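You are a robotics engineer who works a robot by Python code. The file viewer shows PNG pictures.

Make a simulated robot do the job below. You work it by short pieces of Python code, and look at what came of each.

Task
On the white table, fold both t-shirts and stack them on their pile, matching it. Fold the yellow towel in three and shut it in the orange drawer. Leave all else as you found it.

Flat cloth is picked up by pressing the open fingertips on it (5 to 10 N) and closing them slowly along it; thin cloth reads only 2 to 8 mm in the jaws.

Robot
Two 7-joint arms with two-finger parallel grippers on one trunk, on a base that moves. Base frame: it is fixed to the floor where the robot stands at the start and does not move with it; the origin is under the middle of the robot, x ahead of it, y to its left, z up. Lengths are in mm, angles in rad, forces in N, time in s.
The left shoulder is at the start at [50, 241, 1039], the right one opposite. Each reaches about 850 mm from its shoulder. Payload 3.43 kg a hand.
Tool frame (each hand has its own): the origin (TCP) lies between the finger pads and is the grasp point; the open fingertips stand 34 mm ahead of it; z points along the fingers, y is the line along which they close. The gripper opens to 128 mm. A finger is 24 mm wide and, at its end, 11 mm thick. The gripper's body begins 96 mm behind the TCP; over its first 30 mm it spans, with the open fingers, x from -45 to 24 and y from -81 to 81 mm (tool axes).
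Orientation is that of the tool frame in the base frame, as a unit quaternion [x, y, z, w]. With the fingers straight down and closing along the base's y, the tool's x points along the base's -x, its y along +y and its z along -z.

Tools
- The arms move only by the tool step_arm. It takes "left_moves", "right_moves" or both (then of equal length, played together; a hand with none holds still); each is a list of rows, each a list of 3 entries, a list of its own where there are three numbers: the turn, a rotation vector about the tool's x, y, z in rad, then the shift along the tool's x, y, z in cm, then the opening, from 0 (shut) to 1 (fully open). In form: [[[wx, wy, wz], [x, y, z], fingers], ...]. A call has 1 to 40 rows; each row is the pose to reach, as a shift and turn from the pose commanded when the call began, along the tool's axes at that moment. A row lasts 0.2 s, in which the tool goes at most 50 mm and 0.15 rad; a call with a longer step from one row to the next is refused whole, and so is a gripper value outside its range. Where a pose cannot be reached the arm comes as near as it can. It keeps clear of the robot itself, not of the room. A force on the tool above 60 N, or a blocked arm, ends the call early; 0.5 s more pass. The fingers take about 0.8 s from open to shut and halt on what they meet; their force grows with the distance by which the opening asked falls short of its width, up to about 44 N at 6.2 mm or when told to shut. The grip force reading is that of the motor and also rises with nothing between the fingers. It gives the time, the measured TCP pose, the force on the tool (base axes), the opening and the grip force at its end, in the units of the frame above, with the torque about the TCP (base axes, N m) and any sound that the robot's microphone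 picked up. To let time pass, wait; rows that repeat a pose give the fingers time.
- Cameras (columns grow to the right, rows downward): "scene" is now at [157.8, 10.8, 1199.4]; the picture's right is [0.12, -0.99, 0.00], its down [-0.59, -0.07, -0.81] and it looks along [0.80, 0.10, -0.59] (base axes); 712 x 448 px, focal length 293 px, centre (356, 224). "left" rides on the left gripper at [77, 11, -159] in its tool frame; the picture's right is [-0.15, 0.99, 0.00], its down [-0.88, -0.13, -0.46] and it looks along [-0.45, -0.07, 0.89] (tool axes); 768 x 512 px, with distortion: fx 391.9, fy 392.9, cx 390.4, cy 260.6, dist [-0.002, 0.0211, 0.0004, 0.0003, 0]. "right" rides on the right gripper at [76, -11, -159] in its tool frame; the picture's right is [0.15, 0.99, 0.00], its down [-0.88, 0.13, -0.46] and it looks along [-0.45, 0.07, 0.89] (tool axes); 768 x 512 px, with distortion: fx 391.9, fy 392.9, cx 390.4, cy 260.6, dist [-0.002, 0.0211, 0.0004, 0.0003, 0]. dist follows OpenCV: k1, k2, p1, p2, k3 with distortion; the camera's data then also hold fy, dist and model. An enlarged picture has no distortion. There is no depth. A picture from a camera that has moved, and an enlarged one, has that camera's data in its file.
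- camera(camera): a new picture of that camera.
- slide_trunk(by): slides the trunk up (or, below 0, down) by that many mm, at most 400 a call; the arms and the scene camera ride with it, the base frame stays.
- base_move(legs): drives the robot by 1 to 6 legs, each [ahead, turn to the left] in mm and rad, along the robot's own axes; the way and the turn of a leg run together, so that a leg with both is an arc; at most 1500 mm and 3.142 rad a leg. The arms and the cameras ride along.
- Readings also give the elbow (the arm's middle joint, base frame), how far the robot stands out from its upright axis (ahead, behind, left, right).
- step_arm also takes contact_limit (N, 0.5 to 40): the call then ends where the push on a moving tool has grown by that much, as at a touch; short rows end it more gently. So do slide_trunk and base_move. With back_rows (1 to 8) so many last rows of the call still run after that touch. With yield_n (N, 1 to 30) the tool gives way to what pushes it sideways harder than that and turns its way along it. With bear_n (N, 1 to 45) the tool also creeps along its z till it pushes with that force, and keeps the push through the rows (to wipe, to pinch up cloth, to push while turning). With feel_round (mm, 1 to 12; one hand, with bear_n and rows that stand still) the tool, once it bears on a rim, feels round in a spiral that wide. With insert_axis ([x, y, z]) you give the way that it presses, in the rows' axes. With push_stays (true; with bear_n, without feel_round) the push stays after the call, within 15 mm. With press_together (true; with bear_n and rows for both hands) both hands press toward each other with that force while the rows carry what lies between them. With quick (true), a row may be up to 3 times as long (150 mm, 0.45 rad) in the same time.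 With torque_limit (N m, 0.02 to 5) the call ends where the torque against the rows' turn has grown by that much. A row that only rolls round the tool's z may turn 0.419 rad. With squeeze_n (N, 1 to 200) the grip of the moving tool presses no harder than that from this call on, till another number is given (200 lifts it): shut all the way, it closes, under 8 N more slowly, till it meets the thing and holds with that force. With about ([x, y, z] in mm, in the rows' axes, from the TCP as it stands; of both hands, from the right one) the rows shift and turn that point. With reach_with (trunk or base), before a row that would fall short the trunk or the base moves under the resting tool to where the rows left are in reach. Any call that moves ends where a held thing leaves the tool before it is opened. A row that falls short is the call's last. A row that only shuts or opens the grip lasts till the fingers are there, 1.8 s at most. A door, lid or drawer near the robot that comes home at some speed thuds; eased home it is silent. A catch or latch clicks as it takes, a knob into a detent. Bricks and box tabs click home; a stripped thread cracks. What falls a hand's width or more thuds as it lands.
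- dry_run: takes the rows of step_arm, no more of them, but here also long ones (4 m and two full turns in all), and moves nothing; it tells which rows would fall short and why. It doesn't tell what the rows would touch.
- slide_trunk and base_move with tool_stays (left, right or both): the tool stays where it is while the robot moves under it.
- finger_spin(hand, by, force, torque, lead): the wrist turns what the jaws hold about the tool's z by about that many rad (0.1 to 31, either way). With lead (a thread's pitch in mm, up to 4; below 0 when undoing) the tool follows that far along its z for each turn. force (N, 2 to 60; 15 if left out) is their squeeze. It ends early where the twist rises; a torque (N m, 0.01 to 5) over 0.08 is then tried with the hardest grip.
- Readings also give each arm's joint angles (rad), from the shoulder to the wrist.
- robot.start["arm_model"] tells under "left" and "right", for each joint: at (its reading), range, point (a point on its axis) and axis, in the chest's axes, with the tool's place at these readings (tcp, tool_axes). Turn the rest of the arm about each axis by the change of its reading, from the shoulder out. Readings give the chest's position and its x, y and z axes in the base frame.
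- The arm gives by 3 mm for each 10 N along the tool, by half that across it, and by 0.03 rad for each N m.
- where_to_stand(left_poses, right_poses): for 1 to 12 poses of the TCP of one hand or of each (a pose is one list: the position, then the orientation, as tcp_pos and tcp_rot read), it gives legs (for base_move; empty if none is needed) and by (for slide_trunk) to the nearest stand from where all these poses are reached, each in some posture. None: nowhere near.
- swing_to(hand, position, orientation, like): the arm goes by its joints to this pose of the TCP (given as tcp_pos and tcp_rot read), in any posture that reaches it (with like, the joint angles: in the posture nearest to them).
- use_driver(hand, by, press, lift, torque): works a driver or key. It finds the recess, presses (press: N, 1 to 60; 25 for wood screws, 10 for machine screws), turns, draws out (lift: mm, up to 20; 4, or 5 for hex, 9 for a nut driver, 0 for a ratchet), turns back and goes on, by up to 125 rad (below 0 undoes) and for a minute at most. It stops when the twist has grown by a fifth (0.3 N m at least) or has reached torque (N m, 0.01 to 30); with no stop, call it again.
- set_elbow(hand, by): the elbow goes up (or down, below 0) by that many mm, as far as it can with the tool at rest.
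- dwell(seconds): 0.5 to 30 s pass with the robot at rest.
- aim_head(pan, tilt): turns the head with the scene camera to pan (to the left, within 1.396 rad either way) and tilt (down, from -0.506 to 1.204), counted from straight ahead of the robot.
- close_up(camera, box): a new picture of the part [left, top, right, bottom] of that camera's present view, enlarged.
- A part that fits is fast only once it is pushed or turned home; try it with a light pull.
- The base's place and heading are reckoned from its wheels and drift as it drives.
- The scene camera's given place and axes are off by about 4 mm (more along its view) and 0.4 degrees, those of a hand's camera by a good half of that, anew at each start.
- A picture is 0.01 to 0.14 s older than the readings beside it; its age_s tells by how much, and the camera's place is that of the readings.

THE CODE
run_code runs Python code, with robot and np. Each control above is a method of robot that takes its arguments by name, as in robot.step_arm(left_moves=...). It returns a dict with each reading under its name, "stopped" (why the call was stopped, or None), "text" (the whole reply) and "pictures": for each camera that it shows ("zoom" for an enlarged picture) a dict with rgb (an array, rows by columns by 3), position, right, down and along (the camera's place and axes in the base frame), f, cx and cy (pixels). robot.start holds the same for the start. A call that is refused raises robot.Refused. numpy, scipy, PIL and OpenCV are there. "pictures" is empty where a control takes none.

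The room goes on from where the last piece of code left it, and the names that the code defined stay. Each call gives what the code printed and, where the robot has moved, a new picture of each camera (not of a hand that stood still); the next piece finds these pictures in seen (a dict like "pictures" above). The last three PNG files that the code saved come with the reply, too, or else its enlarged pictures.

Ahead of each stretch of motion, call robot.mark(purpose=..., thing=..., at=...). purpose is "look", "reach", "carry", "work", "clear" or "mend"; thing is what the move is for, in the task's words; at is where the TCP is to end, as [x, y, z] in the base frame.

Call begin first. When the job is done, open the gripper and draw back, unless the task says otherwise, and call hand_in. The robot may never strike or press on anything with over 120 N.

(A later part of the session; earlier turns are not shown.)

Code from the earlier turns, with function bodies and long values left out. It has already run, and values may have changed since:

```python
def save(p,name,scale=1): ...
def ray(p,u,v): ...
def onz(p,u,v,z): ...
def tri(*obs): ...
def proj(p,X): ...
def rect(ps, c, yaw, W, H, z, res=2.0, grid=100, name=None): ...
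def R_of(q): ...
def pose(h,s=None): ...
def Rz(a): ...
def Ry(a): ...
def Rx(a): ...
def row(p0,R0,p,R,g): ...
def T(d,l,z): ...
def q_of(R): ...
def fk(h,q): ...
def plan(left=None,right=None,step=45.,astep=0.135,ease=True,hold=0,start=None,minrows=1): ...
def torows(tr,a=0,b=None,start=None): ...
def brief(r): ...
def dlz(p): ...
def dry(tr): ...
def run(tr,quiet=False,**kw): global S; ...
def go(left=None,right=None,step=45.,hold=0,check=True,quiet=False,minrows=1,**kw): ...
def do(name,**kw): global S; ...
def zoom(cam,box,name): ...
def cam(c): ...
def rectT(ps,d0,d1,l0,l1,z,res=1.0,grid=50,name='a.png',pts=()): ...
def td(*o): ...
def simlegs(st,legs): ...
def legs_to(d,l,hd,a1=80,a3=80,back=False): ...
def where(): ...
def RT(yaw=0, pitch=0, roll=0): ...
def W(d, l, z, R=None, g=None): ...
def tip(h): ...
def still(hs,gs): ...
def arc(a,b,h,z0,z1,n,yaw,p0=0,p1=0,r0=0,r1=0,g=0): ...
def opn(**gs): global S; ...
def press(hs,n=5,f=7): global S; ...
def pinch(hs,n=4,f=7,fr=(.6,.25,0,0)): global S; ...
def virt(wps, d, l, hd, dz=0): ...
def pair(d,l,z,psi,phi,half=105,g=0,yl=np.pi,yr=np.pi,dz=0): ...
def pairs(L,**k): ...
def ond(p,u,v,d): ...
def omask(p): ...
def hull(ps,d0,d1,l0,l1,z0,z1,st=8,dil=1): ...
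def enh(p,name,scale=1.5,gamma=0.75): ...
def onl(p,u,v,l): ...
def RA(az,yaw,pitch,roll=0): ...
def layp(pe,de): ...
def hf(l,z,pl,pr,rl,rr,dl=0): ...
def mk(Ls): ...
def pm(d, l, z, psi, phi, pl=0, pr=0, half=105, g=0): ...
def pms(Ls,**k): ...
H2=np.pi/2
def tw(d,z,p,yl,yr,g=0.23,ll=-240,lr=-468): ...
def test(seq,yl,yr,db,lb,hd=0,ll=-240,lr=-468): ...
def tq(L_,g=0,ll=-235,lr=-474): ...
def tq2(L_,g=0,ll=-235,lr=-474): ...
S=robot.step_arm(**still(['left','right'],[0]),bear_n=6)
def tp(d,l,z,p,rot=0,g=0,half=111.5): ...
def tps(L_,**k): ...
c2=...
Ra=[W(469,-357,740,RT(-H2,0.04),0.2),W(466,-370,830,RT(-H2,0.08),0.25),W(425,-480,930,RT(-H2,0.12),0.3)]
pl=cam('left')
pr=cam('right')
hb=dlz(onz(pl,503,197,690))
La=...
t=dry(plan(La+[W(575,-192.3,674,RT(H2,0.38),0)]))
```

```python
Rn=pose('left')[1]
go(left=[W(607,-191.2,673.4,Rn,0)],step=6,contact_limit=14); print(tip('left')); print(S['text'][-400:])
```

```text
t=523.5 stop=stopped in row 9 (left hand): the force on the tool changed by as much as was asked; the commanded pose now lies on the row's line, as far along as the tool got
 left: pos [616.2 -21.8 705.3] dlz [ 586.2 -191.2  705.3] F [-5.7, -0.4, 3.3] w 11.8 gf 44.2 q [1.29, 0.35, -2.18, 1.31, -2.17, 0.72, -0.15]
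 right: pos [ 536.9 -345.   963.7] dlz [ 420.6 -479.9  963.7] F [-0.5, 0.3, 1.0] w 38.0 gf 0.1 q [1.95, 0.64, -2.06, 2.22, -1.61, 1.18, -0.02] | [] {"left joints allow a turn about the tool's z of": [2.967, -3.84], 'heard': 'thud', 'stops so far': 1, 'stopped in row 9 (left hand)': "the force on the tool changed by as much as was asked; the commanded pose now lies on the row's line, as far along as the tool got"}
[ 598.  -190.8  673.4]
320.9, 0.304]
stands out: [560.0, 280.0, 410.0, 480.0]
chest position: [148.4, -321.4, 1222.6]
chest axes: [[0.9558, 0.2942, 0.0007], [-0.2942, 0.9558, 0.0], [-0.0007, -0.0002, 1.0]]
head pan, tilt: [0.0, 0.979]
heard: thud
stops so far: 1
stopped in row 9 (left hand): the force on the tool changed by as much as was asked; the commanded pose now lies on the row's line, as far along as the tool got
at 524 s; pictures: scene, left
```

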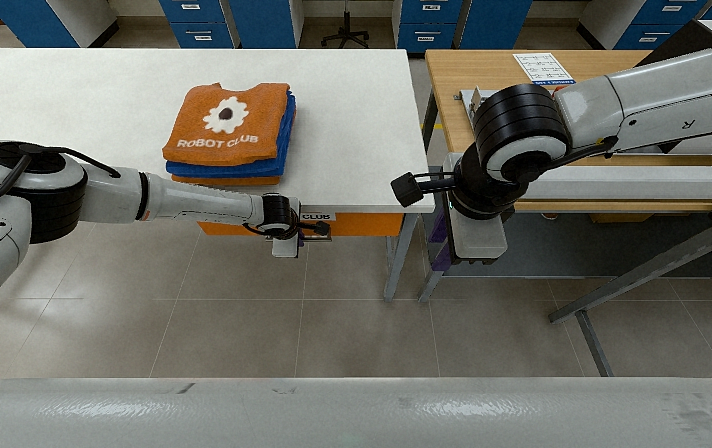

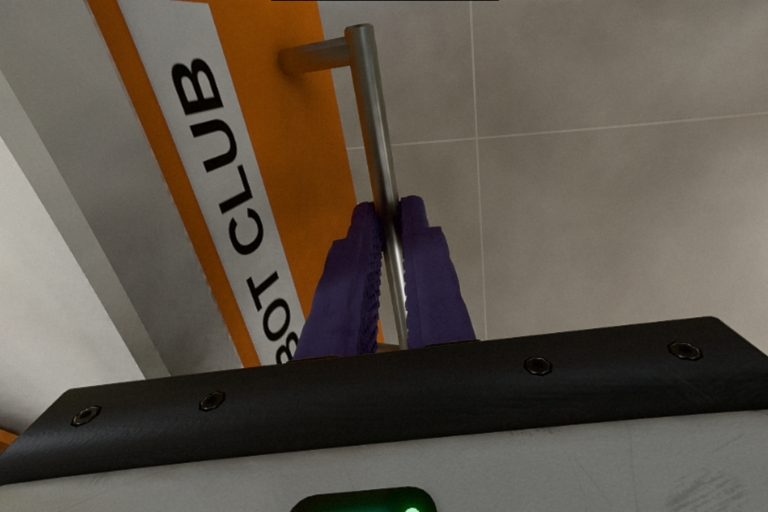

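```python
robot.mark(purpose='clear',thing='orange drawer handle',at=T(400,-120,920).tolist())
opn(left=0.22)
go(left=[W(578,-191,725,RT(H2,0.35),0.22),W(520,-175,800,RT(H2,0.3),0.35),W(405,-110,890,RT(H2,0.15),0.5)],step=40)
p=cam('scene'); enh(p,'s.png',2); zs2=zoom('scene',[200,170,440,321],'z.png'); zp=zoom('scene',[140,70,330,190],'z2.png')
```

```text
t=526.9 stop=None
 left: pos [414.8   4.8 922.2] dlz [ 400.  -110.   922.2] F [-1.7, 0.5, 0.0] w 64.7 gf 0.0 q [1.86, 1.03, -2.17, 2.35, -1.88, 1.18, -0.24]
 right: pos [ 537.2 -344.7  963.2] dlz [ 421.  -479.7  963.2] F [-0.5, 0.1, 1.3] w 38.0 gf 0.0 q [1.94, 0.64, -2.07, 2.22, -1.61, 1.18, -0.02] | [] {"left joints allow a turn about the tool's z of": [2.793, -3.316], 'stops so far': 1}
at 527 s; pictures: scene, left, s.png, z.png, z2.png
```

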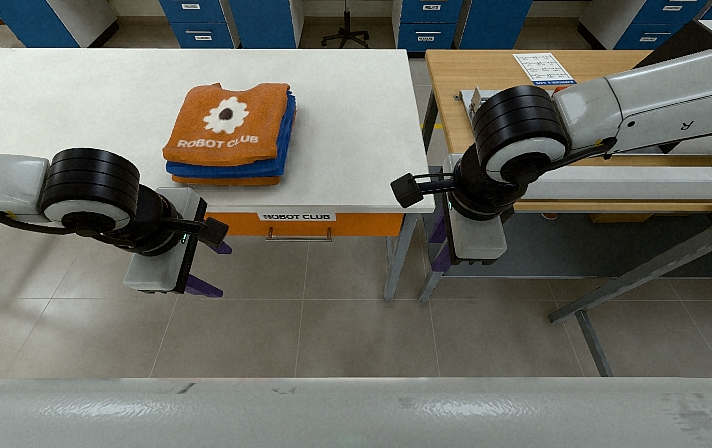

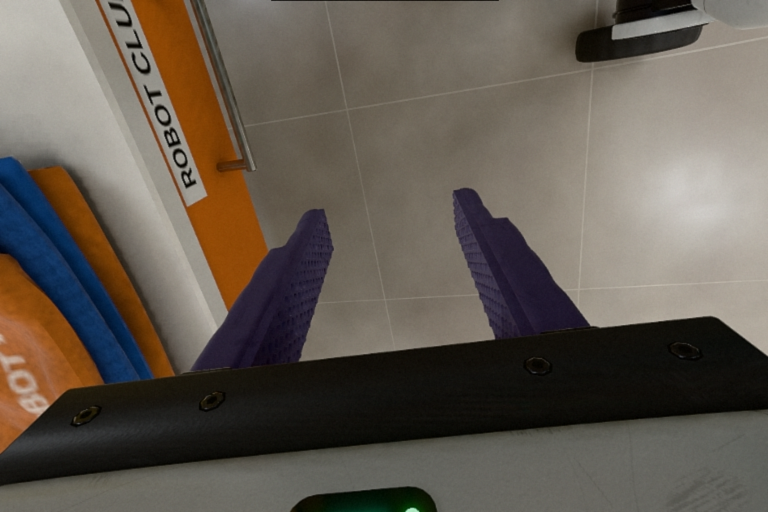

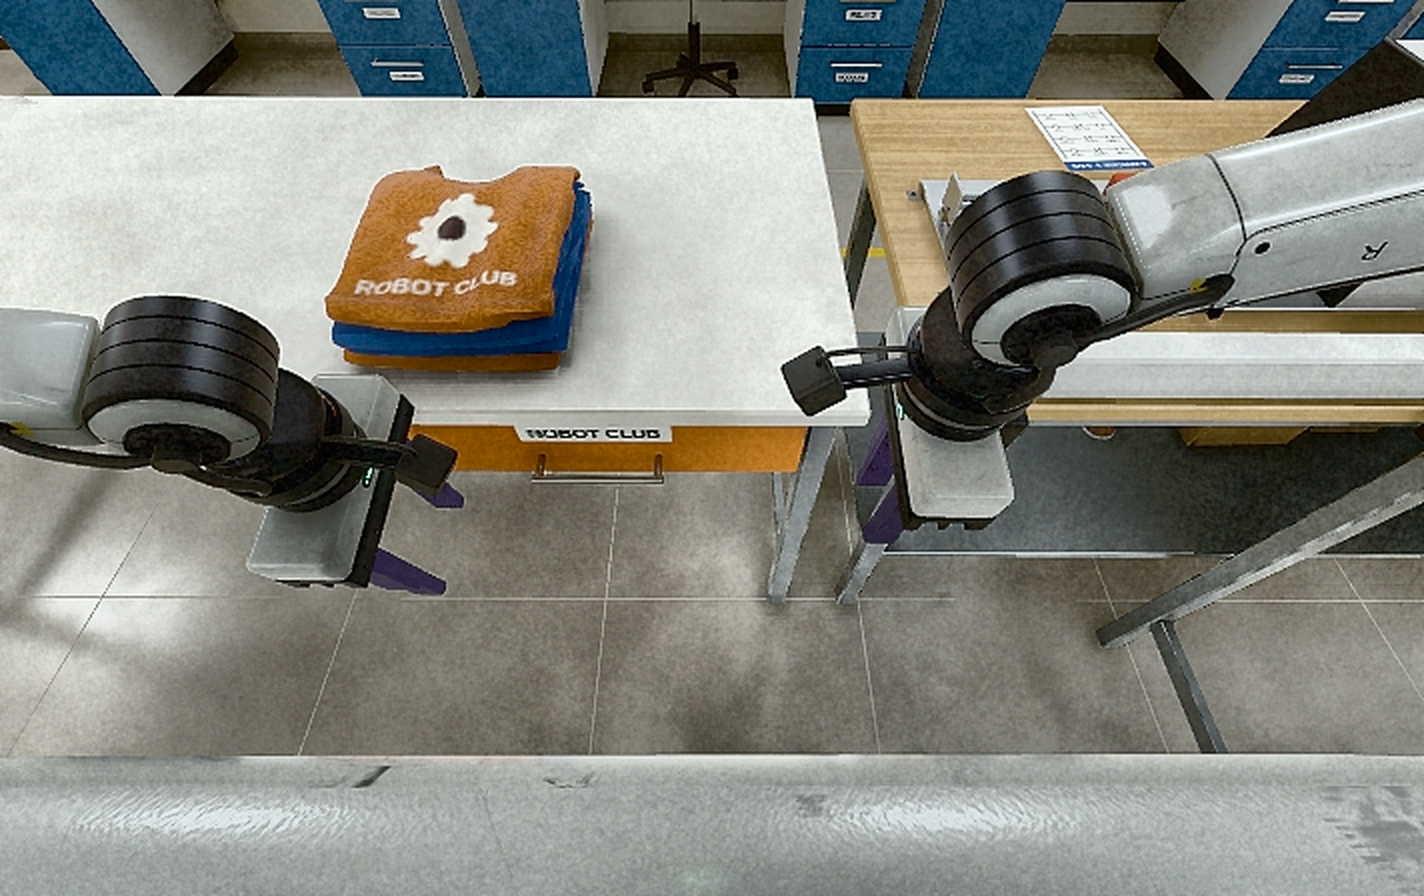

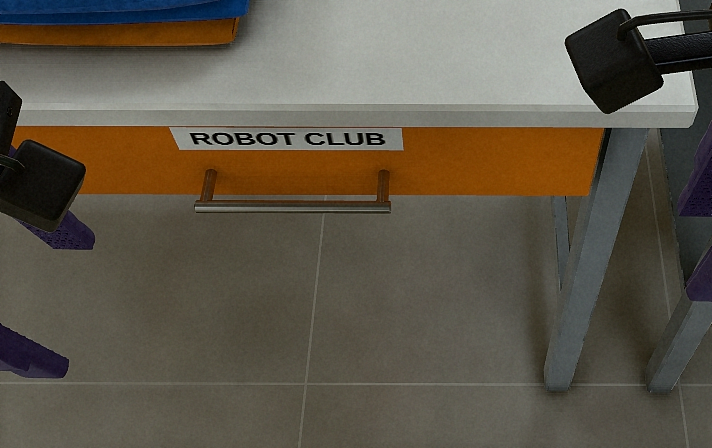

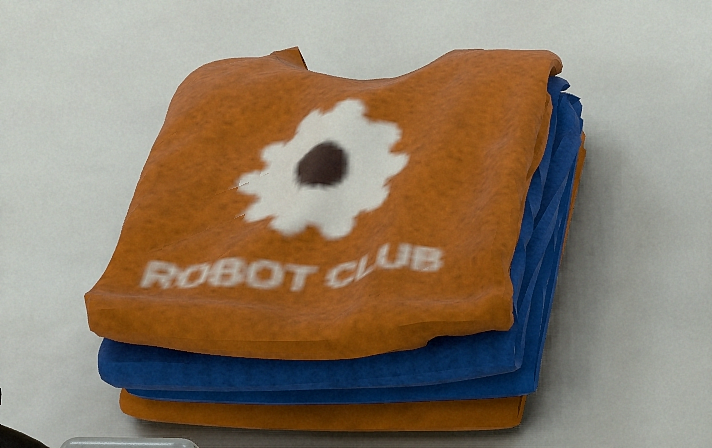

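Request:
hand_in()

```text
Handed in.
```

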